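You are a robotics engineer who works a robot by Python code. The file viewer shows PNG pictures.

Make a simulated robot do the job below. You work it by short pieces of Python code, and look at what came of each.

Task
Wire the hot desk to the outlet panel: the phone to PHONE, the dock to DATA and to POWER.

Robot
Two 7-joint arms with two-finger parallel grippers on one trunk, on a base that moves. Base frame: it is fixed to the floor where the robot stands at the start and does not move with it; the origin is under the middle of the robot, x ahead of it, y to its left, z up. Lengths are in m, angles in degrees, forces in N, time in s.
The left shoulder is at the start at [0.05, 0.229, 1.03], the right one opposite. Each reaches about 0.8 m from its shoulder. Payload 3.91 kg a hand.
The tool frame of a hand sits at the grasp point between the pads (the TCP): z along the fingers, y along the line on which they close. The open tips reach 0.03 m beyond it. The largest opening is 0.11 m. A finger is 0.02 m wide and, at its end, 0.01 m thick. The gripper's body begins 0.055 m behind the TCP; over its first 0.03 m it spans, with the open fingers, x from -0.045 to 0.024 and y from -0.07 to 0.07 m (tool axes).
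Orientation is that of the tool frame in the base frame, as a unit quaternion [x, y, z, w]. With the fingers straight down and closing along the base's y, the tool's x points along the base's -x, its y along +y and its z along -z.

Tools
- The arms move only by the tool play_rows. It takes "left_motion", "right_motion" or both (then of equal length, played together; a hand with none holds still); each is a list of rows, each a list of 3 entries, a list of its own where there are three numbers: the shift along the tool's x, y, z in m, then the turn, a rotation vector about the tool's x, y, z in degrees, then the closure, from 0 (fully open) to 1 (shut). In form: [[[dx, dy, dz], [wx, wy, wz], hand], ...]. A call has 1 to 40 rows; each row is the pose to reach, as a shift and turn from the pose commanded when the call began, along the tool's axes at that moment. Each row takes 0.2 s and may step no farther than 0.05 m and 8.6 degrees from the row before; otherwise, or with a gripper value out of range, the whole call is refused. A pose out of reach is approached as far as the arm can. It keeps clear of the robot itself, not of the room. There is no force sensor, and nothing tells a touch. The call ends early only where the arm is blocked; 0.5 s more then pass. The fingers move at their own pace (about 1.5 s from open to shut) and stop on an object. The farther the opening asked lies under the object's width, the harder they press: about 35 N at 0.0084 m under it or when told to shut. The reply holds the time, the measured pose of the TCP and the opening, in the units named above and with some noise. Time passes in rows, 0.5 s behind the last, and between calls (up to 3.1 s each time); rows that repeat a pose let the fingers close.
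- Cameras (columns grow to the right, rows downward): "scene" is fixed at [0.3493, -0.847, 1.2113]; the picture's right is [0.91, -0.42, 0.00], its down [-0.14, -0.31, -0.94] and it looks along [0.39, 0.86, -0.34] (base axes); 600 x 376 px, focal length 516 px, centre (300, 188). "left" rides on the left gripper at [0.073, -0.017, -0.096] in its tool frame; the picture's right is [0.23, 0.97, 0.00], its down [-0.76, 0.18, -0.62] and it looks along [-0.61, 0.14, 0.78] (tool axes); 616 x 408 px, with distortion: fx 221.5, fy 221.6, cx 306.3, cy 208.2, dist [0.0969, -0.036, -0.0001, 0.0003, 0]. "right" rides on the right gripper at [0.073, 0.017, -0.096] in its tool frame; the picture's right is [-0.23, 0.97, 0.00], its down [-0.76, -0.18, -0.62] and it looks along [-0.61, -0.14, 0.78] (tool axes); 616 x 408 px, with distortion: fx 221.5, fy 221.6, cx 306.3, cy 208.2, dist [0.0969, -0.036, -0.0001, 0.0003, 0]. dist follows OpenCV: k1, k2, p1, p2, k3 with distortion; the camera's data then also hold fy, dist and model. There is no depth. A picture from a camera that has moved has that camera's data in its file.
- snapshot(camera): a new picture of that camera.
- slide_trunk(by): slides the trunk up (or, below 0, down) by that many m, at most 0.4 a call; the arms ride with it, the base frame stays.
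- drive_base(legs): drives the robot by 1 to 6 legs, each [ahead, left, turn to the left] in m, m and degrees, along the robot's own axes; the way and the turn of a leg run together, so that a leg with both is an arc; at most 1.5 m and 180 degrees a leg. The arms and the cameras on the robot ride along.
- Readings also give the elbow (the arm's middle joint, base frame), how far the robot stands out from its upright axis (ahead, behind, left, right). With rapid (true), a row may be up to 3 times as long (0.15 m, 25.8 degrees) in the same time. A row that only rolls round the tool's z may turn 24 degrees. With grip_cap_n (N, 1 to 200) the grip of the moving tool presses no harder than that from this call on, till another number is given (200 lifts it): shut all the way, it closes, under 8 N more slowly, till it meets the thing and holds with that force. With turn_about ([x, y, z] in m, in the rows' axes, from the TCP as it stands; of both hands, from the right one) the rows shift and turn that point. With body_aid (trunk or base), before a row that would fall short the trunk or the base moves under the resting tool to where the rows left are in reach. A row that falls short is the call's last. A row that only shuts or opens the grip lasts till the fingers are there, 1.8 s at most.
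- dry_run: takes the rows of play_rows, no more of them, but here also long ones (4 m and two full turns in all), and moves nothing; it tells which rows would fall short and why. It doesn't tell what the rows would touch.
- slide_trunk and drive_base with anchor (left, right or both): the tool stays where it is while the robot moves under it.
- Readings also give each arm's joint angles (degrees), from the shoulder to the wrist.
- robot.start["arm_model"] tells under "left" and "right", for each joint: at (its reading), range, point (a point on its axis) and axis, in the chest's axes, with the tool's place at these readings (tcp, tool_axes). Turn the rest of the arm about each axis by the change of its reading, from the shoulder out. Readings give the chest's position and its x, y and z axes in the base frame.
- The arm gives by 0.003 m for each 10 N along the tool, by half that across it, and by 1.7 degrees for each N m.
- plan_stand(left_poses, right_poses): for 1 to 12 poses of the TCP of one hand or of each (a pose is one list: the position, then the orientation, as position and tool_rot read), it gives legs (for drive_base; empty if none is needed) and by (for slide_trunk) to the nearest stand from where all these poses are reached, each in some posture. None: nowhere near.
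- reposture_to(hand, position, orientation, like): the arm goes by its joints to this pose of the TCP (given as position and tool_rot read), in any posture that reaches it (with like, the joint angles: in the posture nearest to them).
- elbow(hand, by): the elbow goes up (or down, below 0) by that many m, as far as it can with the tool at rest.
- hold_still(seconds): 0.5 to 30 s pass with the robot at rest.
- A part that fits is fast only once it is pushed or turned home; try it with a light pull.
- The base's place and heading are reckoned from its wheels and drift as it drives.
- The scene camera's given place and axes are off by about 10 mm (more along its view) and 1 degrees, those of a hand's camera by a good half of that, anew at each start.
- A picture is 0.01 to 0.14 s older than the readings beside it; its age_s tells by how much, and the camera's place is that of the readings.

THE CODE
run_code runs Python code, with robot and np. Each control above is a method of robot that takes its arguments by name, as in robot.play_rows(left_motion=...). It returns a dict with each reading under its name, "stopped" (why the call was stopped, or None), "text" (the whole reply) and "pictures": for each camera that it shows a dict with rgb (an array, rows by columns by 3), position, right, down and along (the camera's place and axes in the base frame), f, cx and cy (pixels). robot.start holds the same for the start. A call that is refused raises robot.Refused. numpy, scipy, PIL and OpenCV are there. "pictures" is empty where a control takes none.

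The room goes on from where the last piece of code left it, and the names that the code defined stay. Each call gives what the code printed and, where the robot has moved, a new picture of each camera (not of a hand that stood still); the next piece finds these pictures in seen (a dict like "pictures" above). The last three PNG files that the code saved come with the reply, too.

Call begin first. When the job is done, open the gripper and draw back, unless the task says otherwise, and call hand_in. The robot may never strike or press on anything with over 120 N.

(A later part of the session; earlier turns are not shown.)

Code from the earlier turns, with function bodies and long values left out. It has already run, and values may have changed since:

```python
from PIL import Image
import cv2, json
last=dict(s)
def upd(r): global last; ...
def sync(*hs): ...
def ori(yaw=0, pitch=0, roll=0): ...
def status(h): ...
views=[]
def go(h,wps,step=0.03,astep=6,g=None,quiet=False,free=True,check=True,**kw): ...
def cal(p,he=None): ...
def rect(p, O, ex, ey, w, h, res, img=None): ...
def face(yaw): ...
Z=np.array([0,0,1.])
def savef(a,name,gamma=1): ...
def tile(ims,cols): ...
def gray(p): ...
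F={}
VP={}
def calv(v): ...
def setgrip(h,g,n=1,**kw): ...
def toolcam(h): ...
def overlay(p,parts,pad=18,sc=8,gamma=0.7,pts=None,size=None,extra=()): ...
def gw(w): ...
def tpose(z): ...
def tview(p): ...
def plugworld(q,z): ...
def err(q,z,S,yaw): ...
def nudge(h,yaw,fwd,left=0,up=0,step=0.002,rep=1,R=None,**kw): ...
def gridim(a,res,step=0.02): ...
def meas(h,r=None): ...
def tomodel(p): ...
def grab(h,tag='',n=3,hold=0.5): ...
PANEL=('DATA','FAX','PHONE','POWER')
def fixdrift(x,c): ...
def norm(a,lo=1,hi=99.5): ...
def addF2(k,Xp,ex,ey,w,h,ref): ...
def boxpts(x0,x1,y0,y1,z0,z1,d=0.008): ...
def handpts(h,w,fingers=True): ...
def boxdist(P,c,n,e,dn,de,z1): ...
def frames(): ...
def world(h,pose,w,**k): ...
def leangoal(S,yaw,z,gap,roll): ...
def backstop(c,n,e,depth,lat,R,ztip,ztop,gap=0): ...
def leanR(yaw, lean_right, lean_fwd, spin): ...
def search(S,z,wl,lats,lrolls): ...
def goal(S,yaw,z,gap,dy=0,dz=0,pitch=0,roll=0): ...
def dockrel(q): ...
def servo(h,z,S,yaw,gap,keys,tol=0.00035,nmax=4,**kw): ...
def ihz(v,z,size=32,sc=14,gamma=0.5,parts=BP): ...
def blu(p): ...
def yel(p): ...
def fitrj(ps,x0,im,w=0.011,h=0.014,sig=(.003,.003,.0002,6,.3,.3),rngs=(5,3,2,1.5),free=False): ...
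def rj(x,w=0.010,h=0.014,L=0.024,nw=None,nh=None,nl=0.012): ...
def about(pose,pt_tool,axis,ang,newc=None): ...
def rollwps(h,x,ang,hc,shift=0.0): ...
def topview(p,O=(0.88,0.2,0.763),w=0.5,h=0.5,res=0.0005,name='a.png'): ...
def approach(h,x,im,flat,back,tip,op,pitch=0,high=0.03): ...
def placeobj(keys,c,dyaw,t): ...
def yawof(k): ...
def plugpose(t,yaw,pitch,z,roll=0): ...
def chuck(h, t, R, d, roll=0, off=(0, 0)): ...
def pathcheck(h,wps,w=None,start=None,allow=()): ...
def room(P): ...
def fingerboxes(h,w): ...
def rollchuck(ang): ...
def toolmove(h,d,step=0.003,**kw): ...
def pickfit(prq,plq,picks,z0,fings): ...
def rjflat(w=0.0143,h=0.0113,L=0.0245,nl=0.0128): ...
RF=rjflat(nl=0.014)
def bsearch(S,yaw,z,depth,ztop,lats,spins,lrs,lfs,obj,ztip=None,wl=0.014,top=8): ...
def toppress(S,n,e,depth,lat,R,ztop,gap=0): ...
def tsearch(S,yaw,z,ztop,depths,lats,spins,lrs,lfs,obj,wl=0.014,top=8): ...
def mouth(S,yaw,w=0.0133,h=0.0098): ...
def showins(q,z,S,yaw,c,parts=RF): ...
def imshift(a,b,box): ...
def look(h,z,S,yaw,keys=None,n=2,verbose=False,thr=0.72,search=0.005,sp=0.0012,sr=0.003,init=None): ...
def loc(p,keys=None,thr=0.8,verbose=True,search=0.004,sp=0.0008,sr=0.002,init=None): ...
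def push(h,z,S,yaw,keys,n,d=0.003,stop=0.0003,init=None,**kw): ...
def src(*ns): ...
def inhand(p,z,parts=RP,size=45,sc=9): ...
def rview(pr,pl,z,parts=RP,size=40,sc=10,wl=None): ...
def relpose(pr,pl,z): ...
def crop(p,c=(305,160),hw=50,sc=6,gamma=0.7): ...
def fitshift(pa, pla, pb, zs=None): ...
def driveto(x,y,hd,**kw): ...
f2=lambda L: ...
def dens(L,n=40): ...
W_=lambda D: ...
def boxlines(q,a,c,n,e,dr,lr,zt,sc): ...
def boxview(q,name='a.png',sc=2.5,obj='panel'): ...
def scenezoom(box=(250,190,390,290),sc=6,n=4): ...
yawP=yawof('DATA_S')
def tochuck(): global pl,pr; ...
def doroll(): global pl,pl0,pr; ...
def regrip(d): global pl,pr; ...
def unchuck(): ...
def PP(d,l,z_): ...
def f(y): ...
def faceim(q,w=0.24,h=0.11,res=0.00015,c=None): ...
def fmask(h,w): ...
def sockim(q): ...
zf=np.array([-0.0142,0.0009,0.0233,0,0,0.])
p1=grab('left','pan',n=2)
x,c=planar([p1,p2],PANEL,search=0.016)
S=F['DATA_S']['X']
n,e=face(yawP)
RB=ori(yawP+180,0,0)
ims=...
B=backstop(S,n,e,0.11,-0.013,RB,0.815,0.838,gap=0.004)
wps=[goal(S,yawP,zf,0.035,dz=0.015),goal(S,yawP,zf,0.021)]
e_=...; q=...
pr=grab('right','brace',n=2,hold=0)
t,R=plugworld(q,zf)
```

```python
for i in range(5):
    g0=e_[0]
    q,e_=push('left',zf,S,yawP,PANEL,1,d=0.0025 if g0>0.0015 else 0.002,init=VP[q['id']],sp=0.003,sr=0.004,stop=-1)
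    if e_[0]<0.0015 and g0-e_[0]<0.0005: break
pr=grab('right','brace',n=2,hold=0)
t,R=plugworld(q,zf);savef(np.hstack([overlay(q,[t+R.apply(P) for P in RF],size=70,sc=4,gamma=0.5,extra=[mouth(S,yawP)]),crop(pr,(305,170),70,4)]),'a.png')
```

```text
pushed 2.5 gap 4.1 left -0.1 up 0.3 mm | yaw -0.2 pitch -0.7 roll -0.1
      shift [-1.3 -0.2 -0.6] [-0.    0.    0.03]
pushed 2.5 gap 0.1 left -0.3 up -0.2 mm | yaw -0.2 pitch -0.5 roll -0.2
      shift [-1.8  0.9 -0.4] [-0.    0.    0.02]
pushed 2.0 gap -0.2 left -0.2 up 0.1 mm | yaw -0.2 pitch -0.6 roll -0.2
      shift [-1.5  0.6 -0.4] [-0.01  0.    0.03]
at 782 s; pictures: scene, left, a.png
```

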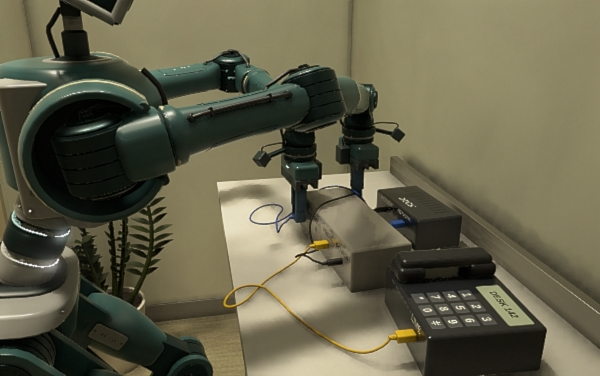

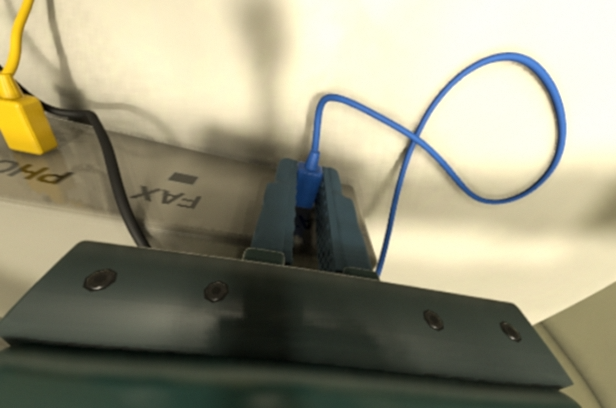

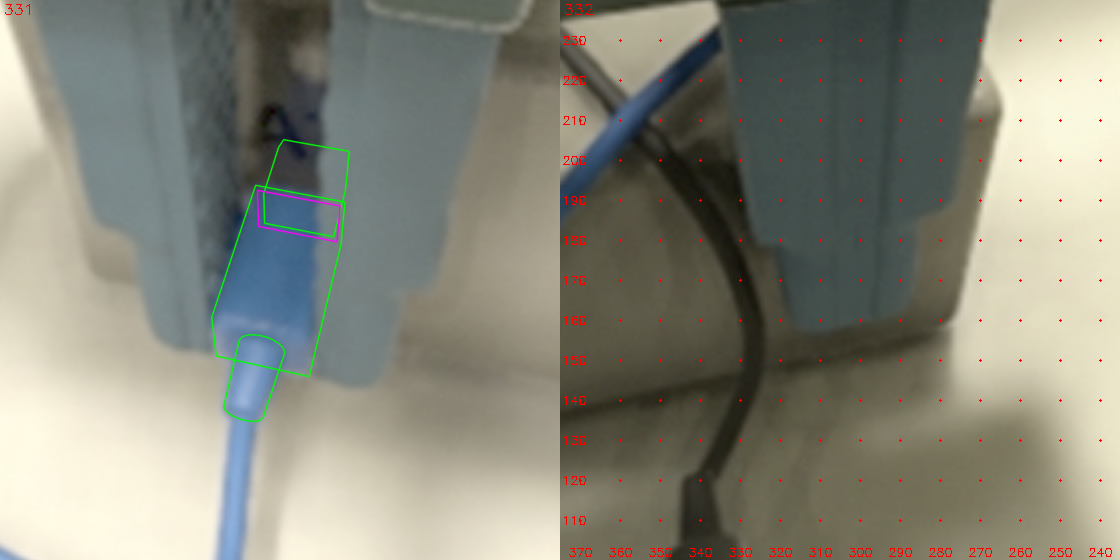

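```python
for d in (-0.004,-0.003,-0.002,-0.002):
    q,e_=push('left',zf,S,yawP,PANEL,1,d=d,init=VP[q['id']],sp=0.004,sr=0.008,stop=-1)
    if e_[0]>0.0015: break
pr=grab('right','brace',n=2,hold=0)
savef(np.hstack([inhand(q,zf,RF,70,4),crop(pr,(305,170),70,4)]),'a.png')
assert e_[0]<0.0012
nudge('left',yawP,0.003,quiet=True,check=False)
setgrip('left',gw(0.028))
nudge('left',yawP,-0.004,0,0.04,step=0.008)
nudge('right',yawP,0.004,0,0.0,step=0.004);nudge('right',yawP,0,0,0.08,step=0.02)
wps=[goal(S,yawP,zf,0.045,dy=0.0,dz=0.06),goal(S,yawP,zf,0.06,dy=-0.06,dz=0.075)];pathcheck('left',wps);go('left',wps,step=0.02)
p1=grab('left','pan',n=3)
Image.fromarray(cv2.resize(p1['rgb'][::-1,::-1][120:],None,fx=2.5,fy=2.5,interpolation=cv2.INTER_CUBIC)).save('b.png')
```

```text
pushed -4.0 gap -0.2 left -0.2 up 0.1 mm | yaw -0.1 pitch -0.2 roll -0.3
      shift [-2.2  0.6 -0.5] [-0.    0.    0.12]
pushed -3.0 gap 0.7 left 0.0 up 0.3 mm | yaw 0.2 pitch 0.2 roll -0.3
      shift [-1.8  1.5 -0.6] [-0.   -0.    0.15]
pushed -2.0 gap 0.6 left -0.0 up 0.0 mm | yaw -0.1 pitch 0.3 roll -0.4
      shift [ 0.7  0.6 -0.2] [-0.01 -0.    0.1 ]
pushed -2.0 gap 1.3 left 0.1 up -0.0 mm | yaw -0.2 pitch 0.4 roll -0.5
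      shift [0.8 1.2 0. ] [ 0.   -0.    0.02]
Traceback (most recent call last):
  File "code169", line 6, in <module>
    assert e_[0]<0.0012
           ^^^^^^^^^^^^
AssertionError
at 786 s; pictures: scene, left, a.png
```

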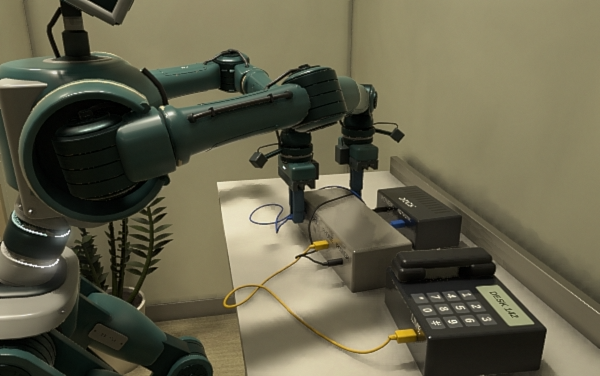

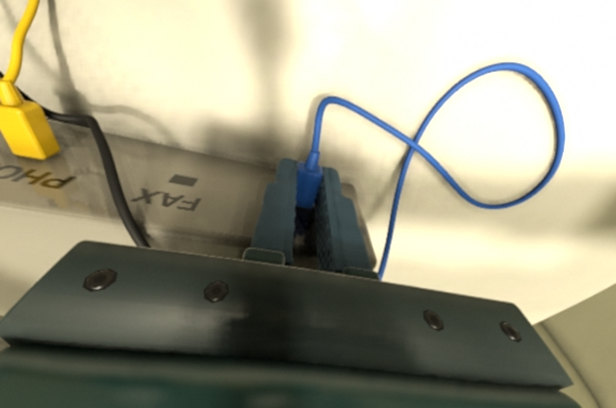

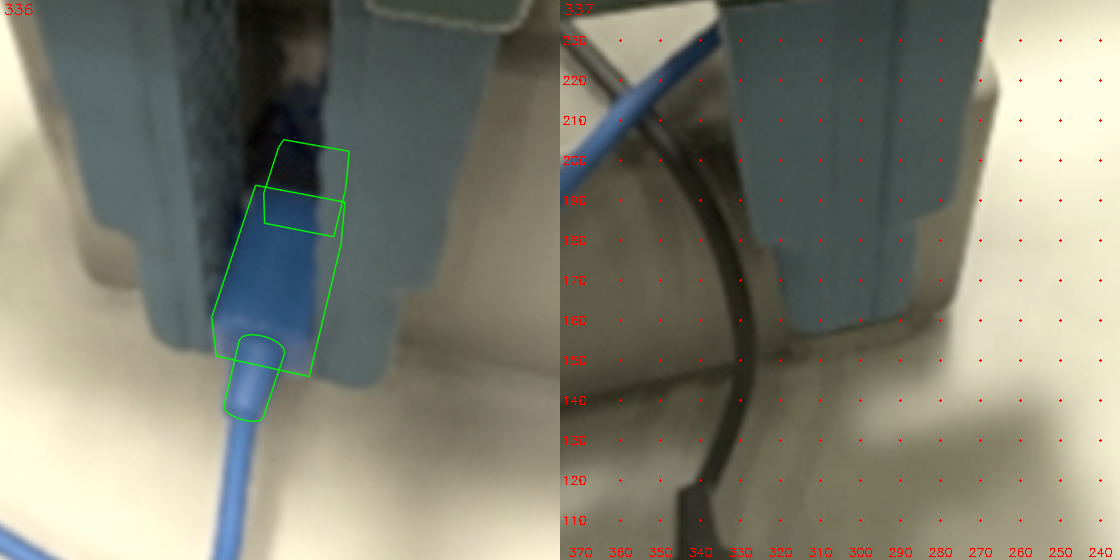

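```python
qh=calv(331)
addF2('DATAbl',S-e*0.037-Z*0.032,e.copy(),Z.copy(),0.016,0.018,331)
def fmask(h,w,_f=fmask): return _f(h,w)
for i in (330,331,333,334,335,336):
    q_=loc(views[i],keys=PANEL,search=0.005,sp=0.005,sr=0.03,thr=0.6,init=VP[i].copy()) if i!=331 else qh
    err(q_,zf,S,yawP)
ims=[gridim(norm(np.log(3+rect(tview(views[i]),tpose(zf)[0]+tpose(zf)[1].apply([0,0,0.01]),tpose(zf)[1].apply([0,-1,0]),tpose(zf)[1].apply([0,0,1]),0.04,0.05,0.0001,gray(views[i]))[0].clip(0)),1,90),0.0001,0.004) for i in (331,333,334,336)]
savef(tile(ims,4),'a.png')
```

```text
view 330 shift [-2.5   0.38 -0.15] rot [-0.01  0.    0.55] rms 0.039 ['FAX', 'FAXt0']
gap 0.9 left -0.2 up 0.0 mm | yaw 0.3 pitch -0.5 roll -0.2
gap -0.2 left -0.2 up 0.1 mm | yaw -0.2 pitch -0.6 roll -0.2
view 333 shift [-3.15 -0.19 -0.23] rot [-0.01  0.    0.83] rms 0.048 ['FAX', 'FAXt0']
gap 0.8 left -0.0 up 0.3 mm | yaw 0.6 pitch -0.2 roll -0.3
view 334 shift [-2.89  0.61 -0.25] rot [-0.01  0.    0.96] rms 0.044 ['FAX', 'FAXt0']
gap 1.9 left 0.2 up 0.6 mm | yaw 1.0 pitch 0.2 roll -0.4
view 335 shift [ 0.24  0.12 -0.05] rot [-0.01 -0.    0.47] rms 0.022 ['FAX', 'FAXt0']
gap 1.2 left -0.0 up 0.1 mm | yaw 0.3 pitch 0.3 roll -0.4
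view 336 shift [0.79 1.09 0.03] rot [ 0.   -0.    0.07] rms 0.01 ['FAX', 'FAXt0']
gap 1.3 left 0.1 up 0.0 mm | yaw -0.2 pitch 0.4 roll -0.5
at 786 s; pictures: a.png
```

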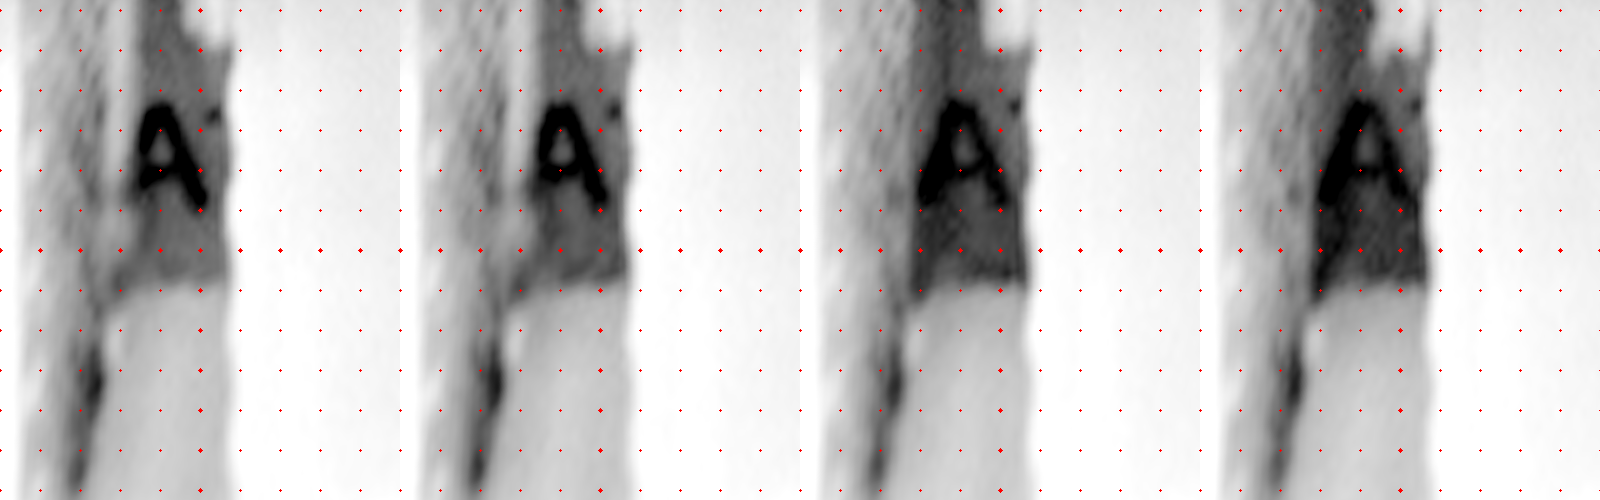

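```python
nudge('left',yawP,0.006,quiet=True,check=False)
nudge('left',yawP,-0.002,quiet=True,check=False)
setgrip('left',gw(0.028))
nudge('left',yawP,-0.004,0,0.04,step=0.008)
nudge('right',yawP,0.004,0,0.0,step=0.004);nudge('right',yawP,0,0,0.08,step=0.02)
wps=[goal(S,yawP,zf,0.045,dy=0.0,dz=0.06),goal(S,yawP,zf,0.06,dy=-0.075,dz=0.085)];pathcheck('left',wps);go('left',wps,step=0.02)
p1=grab('left','pan',n=3)
Image.fromarray(cv2.resize(p1['rgb'][::-1,::-1][120:],None,fx=2.5,fy=2.5,interpolation=cv2.INTER_CUBIC)).save('b.png')
```

```text
left width 0.0277 None
left asked [-4.   0.5 40. ] got [-4.4  1.7 41.5] rot [0. 0. 0.] w 0.0277
right asked [ 4.  -0.5  0. ] got [ 3.9 -0.7  0.6] rot [0. 0. 0.] w 0.0
right asked [ 0.  0. 80.] got [ 0.1  0.3 79. ] rot [0. 0. 0.] w 0.0
{'panel': 0.014}
left t 795.4 pos [ 0.6816 -0.0098  0.9066] err mm [ 0.9 -0.3 -1.4] rot err [ 0.2 -0.2  0. ] w 0.0277 J [104.8, 10.3, -93.9, 106.0, -76.5, 85.1, -87.6]
at 796 s; pictures: scene, right, left, b.png
```

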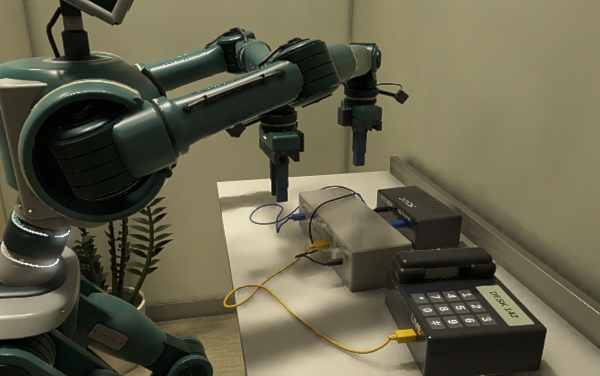

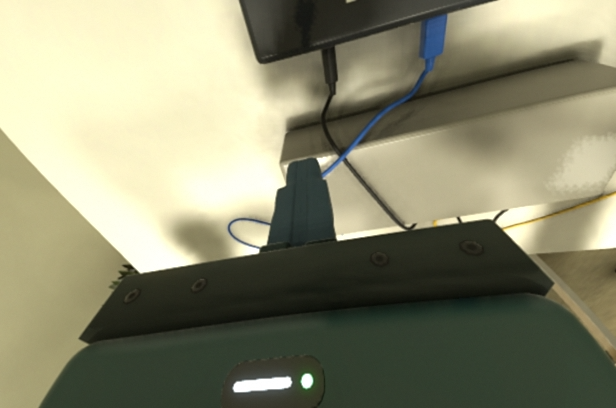

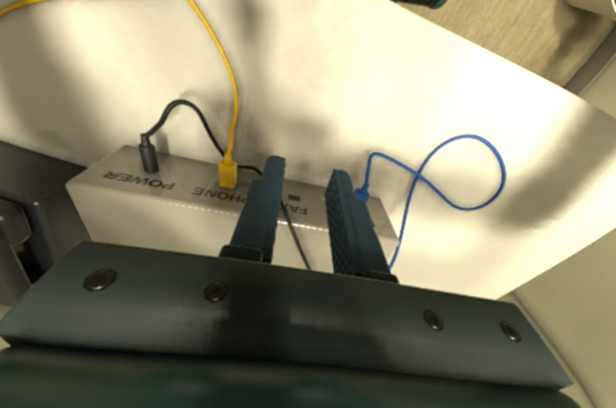

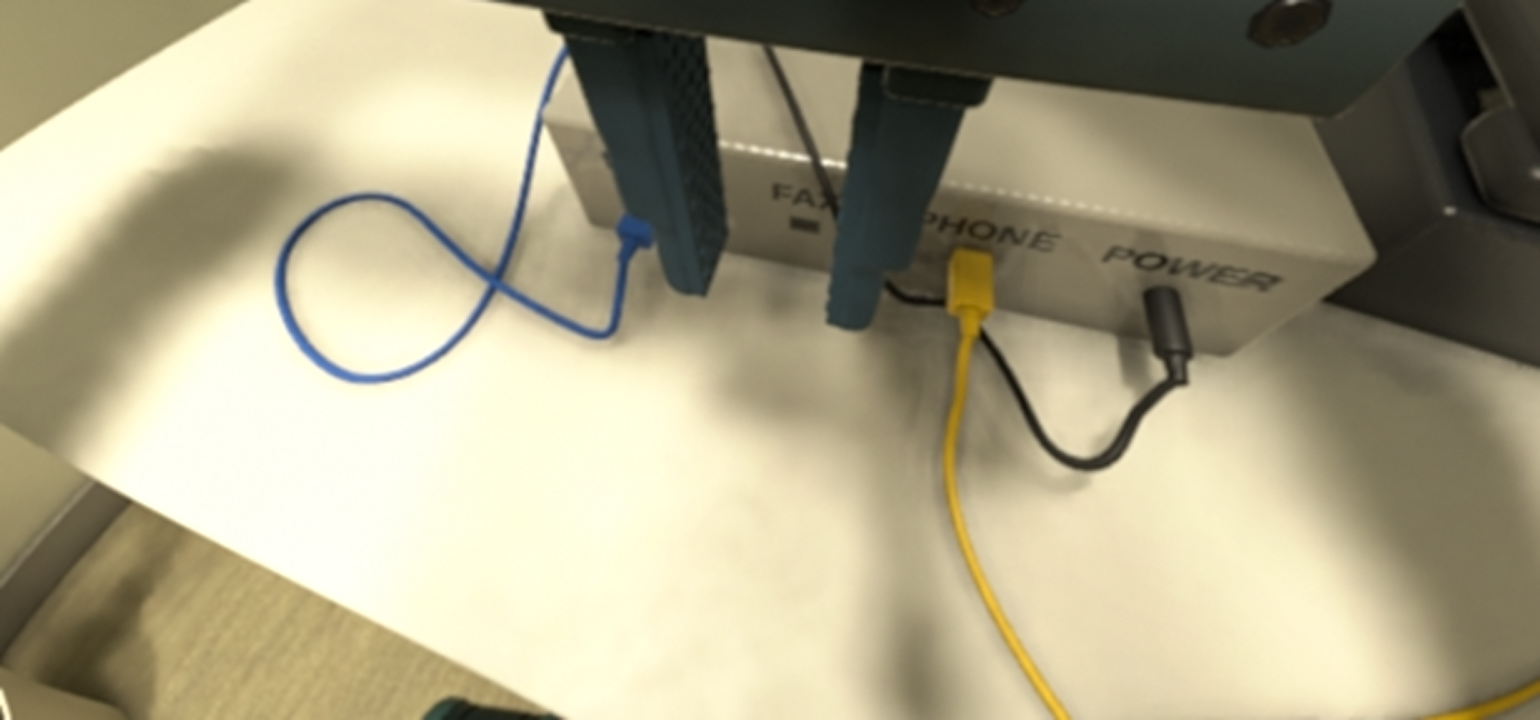

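```python
wps=[(np.array([0.68,0.08,0.96]),ori(-5,0)),(np.array([0.66,0.28,1.0]),ori(0,0))];pathcheck('left',wps);go('left',wps,step=0.03)
setgrip('left',0)
(cp_,np_,ep_),(cd_,nd_,ed_),_=frames()
def inplane(c,n_,off,zc):
    yaw=np.degrees(np.arctan2(n_[1],n_[0]));R=ori(yaw+180,-12,0);cam=R.apply(toolcam('right')['position'])
    T_=c+n_*off-cam;T_[2]=zc;return T_,R
W1=inplane(cd_,nd_,-0.004,0.91);print(W1[0]);wps=[(W1[0]+Z*0.02,W1[1]),W1];pathcheck('right',wps);go('right',wps,step=0.02)
pD=grab('right','final',n=4)
W2=inplane(cp_,np_,-0.004,0.91);print(W2[0]);wps=[(W1[0]+Z*0.03,W1[1]),(W2[0]+Z*0.03,W2[1]),W2];pathcheck('right',wps);go('right',wps,step=0.025)
pP=grab('right','final',n=4)
print((cal(pD)['position']-cd_)@nd_,(cal(pP)['position']-cp_)@np_)
def plugim(p,k,n_):
    e_=np.cross(n_,Z);a=rect(cal(p),F[k]['X']-n_*0.015+Z*0.004,e_,n_,0.05,0.07,0.0001)[0].clip(0,255)
    a=(255*(a/255)**0.7).astype(np.uint8);cv2.putText(a,k,(5,20),0,0.7,(255,0,0),2);return a
savef(tile([plugim(pP,k,np_) for k in('DATA_S','PHONE_S','POWER_S')]+[plugim(pD,k,nd_) for k in('DPW_S','NET_S')],3),'a.png')
```

```text
left t 798.6 pos [0.6592 0.2812 0.9962] err mm [-0.8  1.2 -3.8] rot err [-0.5  0.   0.2] w 0.0277 J [114.2, 69.0, -82.4, 131.6, -62.6, 105.7, -107.4]
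left width 0.11 None
[0.8847 0.0024 0.91  ]
right t 801.3 pos [0.8836 0.0009 0.9101] err mm [-1.2 -1.5  0.1] rot err [ 0.5  0.2 -0. ] w 0.0 J [112.4, 7.2, -113.1, 73.8, -73.1, 72.7, 64.8]
[ 0.6995 -0.0226  0.91  ]
right t 804.8 pos [ 0.6994 -0.0218  0.9085] err mm [-0.1  0.8 -1.5] rot err [-0.2 -0.3 -0.4] w 0.0 J [125.3, 20.8, -112.8, 120.9, -77.7, 68.0, 95.6]
-0.005043700102624182 -0.004016040048214412
at 805 s; pictures: scene, right, left, a.png
```

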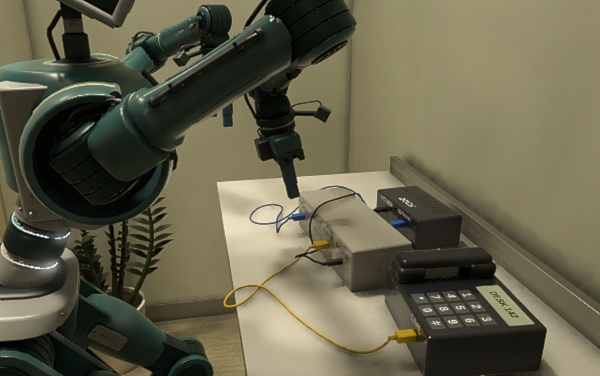

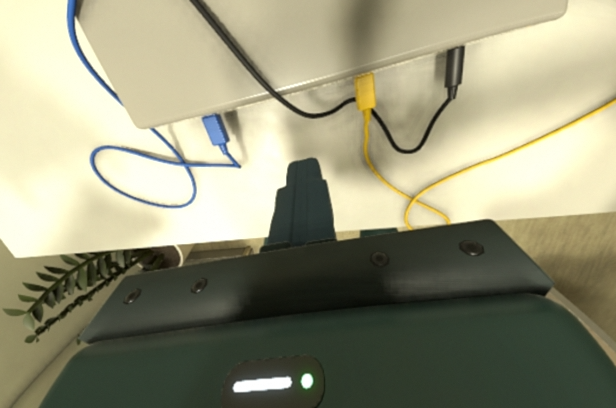

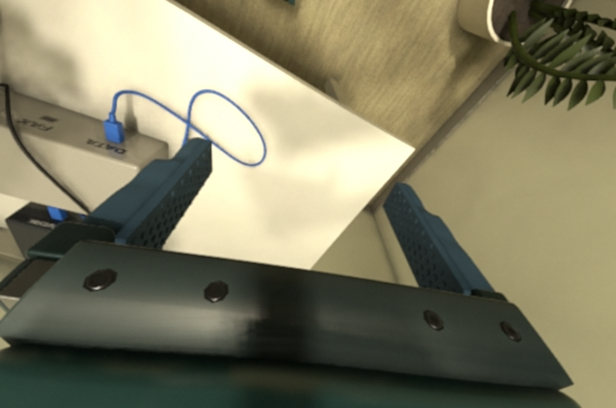

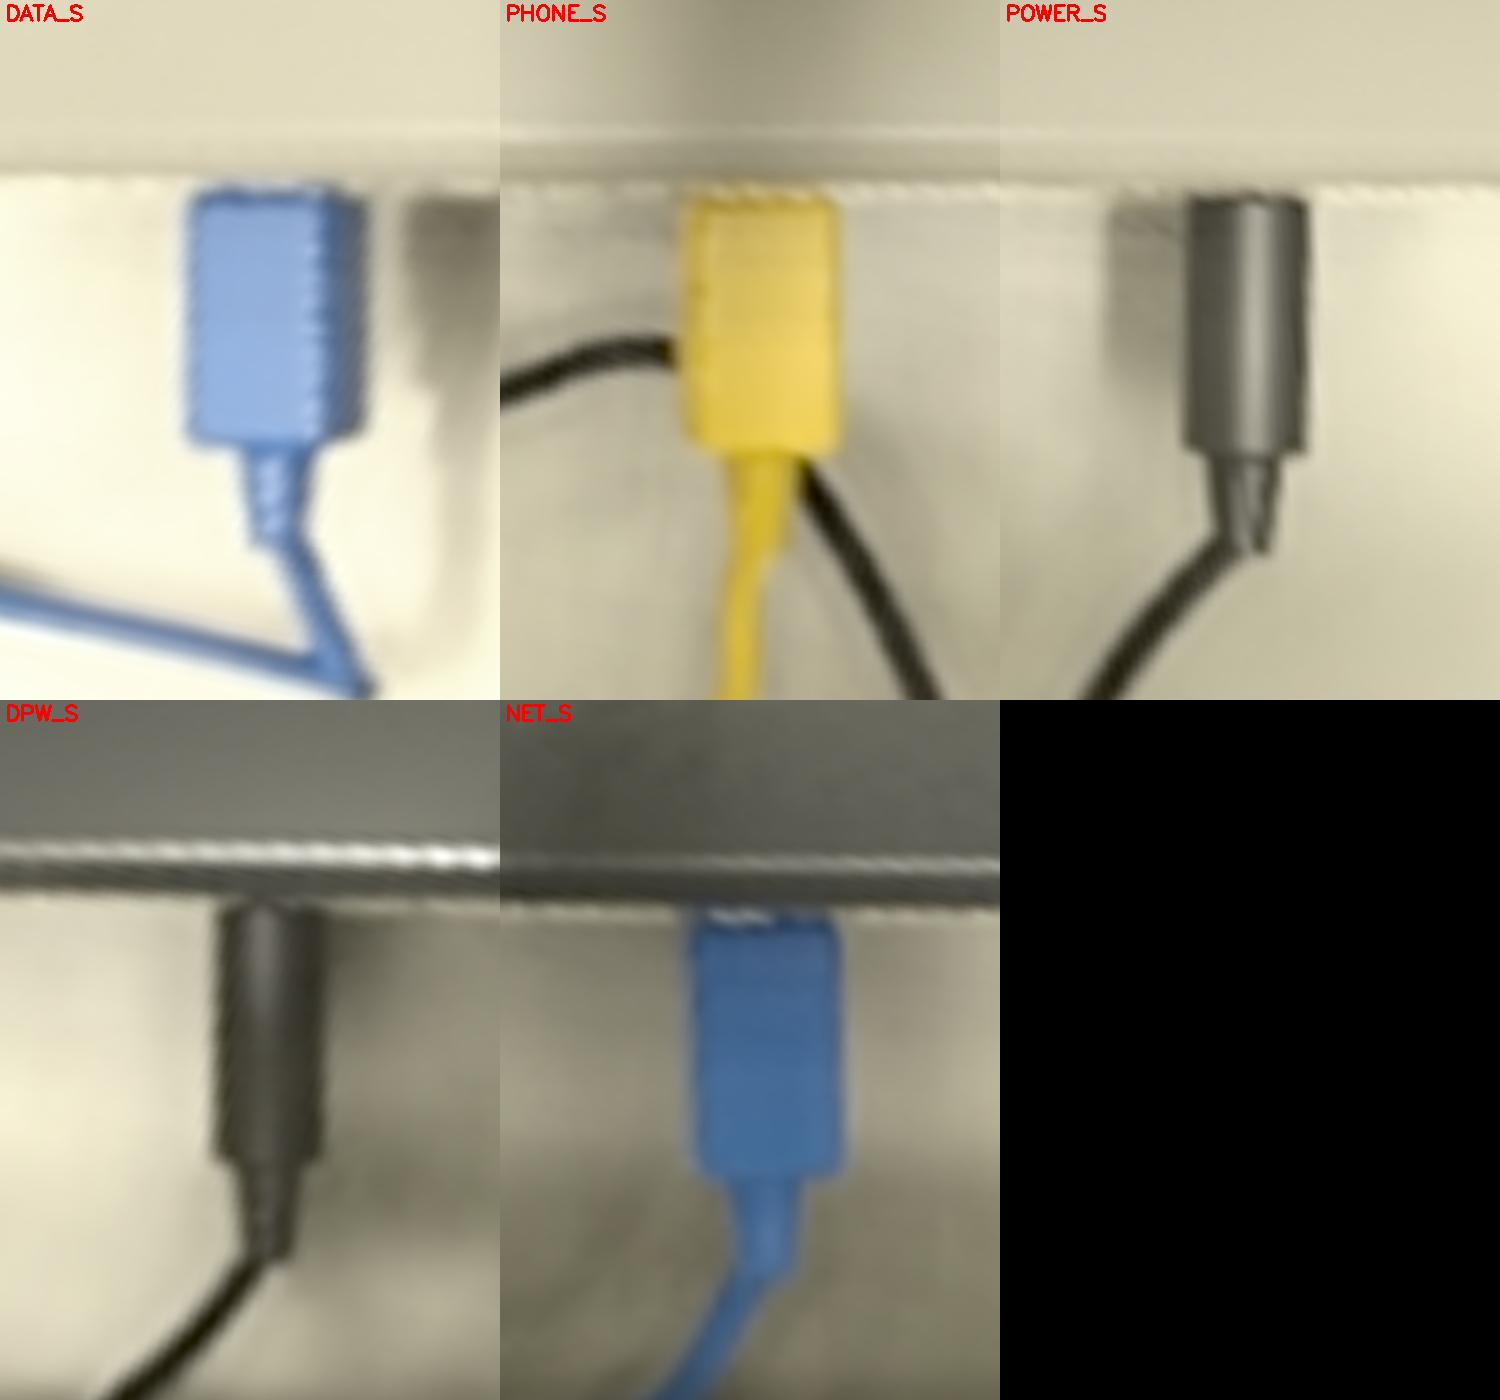

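```python
P=meas('right');wps=[(P[0]+Z*0.07,P[1]),(np.array([0.66,-0.19,1.0]),ori(175,0,0))];pathcheck('right',wps);go('right',wps,step=0.025)
setgrip('right',0)
r=upd(robot.drive_base(legs=[[-0.2,0,0]]));print(r['stopped'],r['robot x, y, heading'])
upd(robot.hold_still(seconds=3));sync();status('left');status('right')
now=np.mean([robot.snapshot(camera='scene')['pictures']['scene']['rgb'].astype(np.float32) for i in range(4)],0)
st=robot.start['pictures']['scene']['rgb'].astype(np.float32)
up=lambda a:cv2.resize(a[130:376,100:600],None,fx=3,fy=3,interpolation=cv2.INTER_CUBIC)
savef(np.vstack([up(st),up(now)]),'a.png',0.85)
```

```text
right t 807.7 pos [ 0.6611 -0.1901  1.0025] err mm [ 1.1 -0.1  2.5] rot err [ 0.5 -0.   0.3] w 0.0 J [135.2, 55.9, -110.4, 122.3, -59.8, 92.3, 62.1]
right width 0.1101 None
None [0.1433, 0.0699, -4.9]
left t 814.2 pos [0.4552 0.2989 0.9967] err mm [0. 0. 0.] rot err [0. 0. 0.] w 0.11 J [117.0, 68.8, -85.2, 131.4, -62.1, 105.0, -107.7]
right t 814.2 pos [ 0.4589 -0.1715  1.0017] err mm [0. 0. 0.] rot err [0. 0. 0.] w 0.1101 J [135.1, 55.6, -110.3, 122.3, -59.8, 92.4, 62.3]
at 814 s; pictures: scene, right, left, a.png
```

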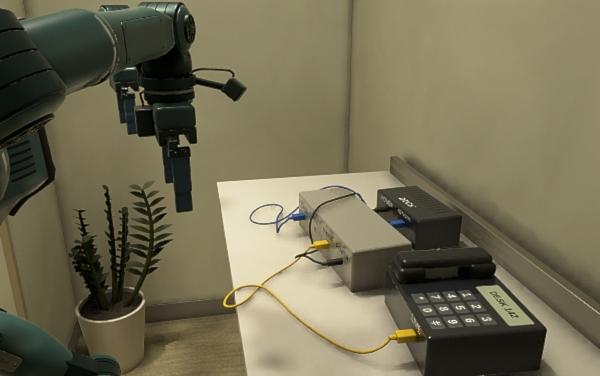

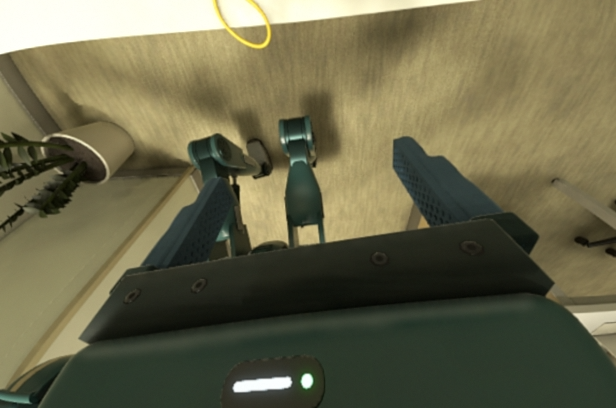

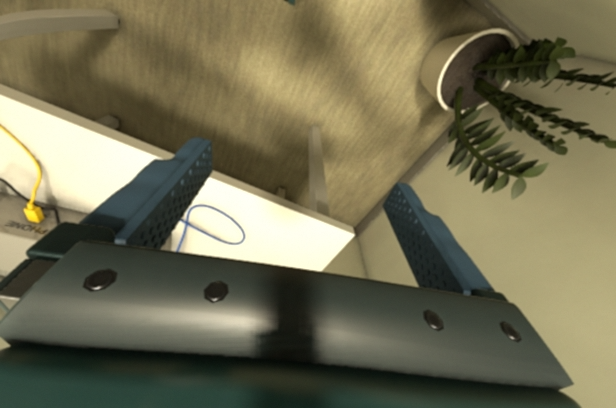

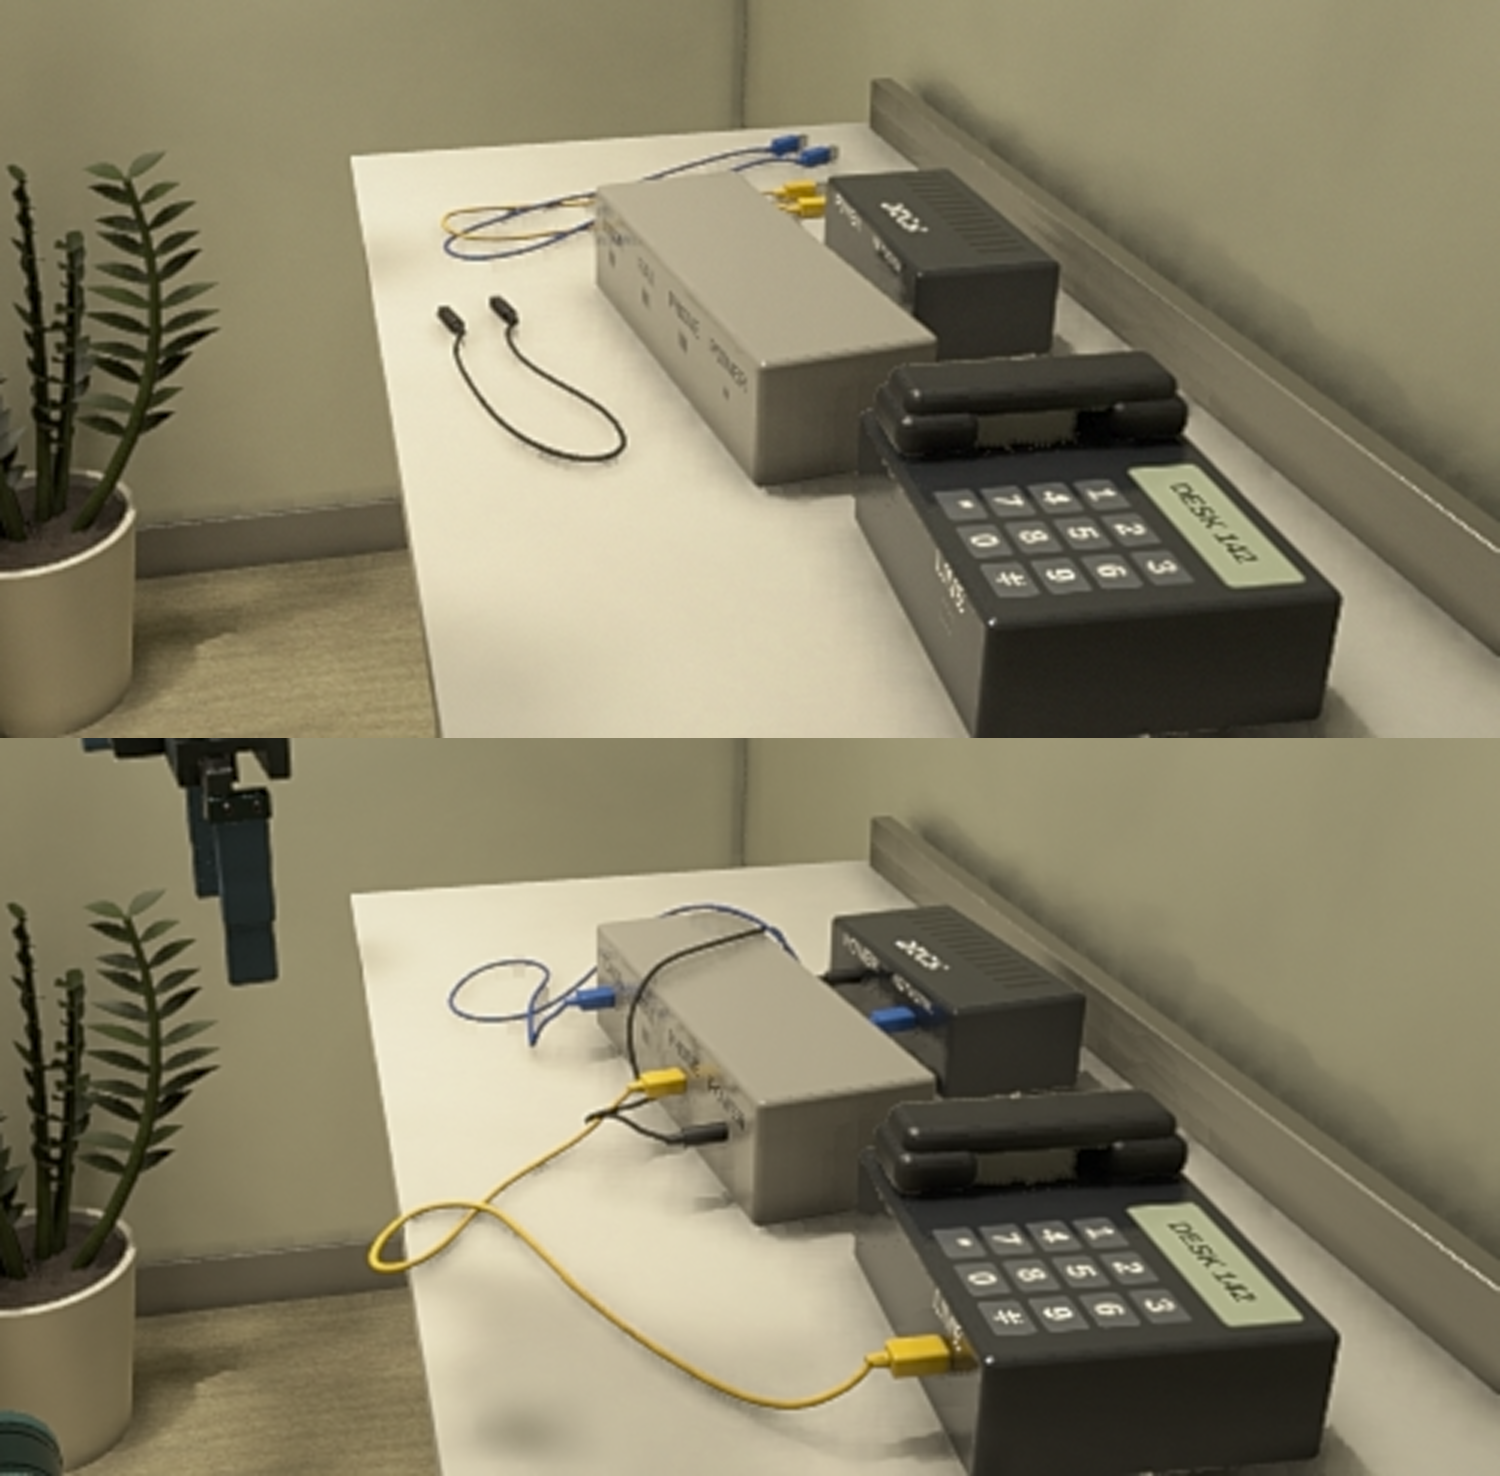

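Request:
hand_in()

```text
Handed in.
```

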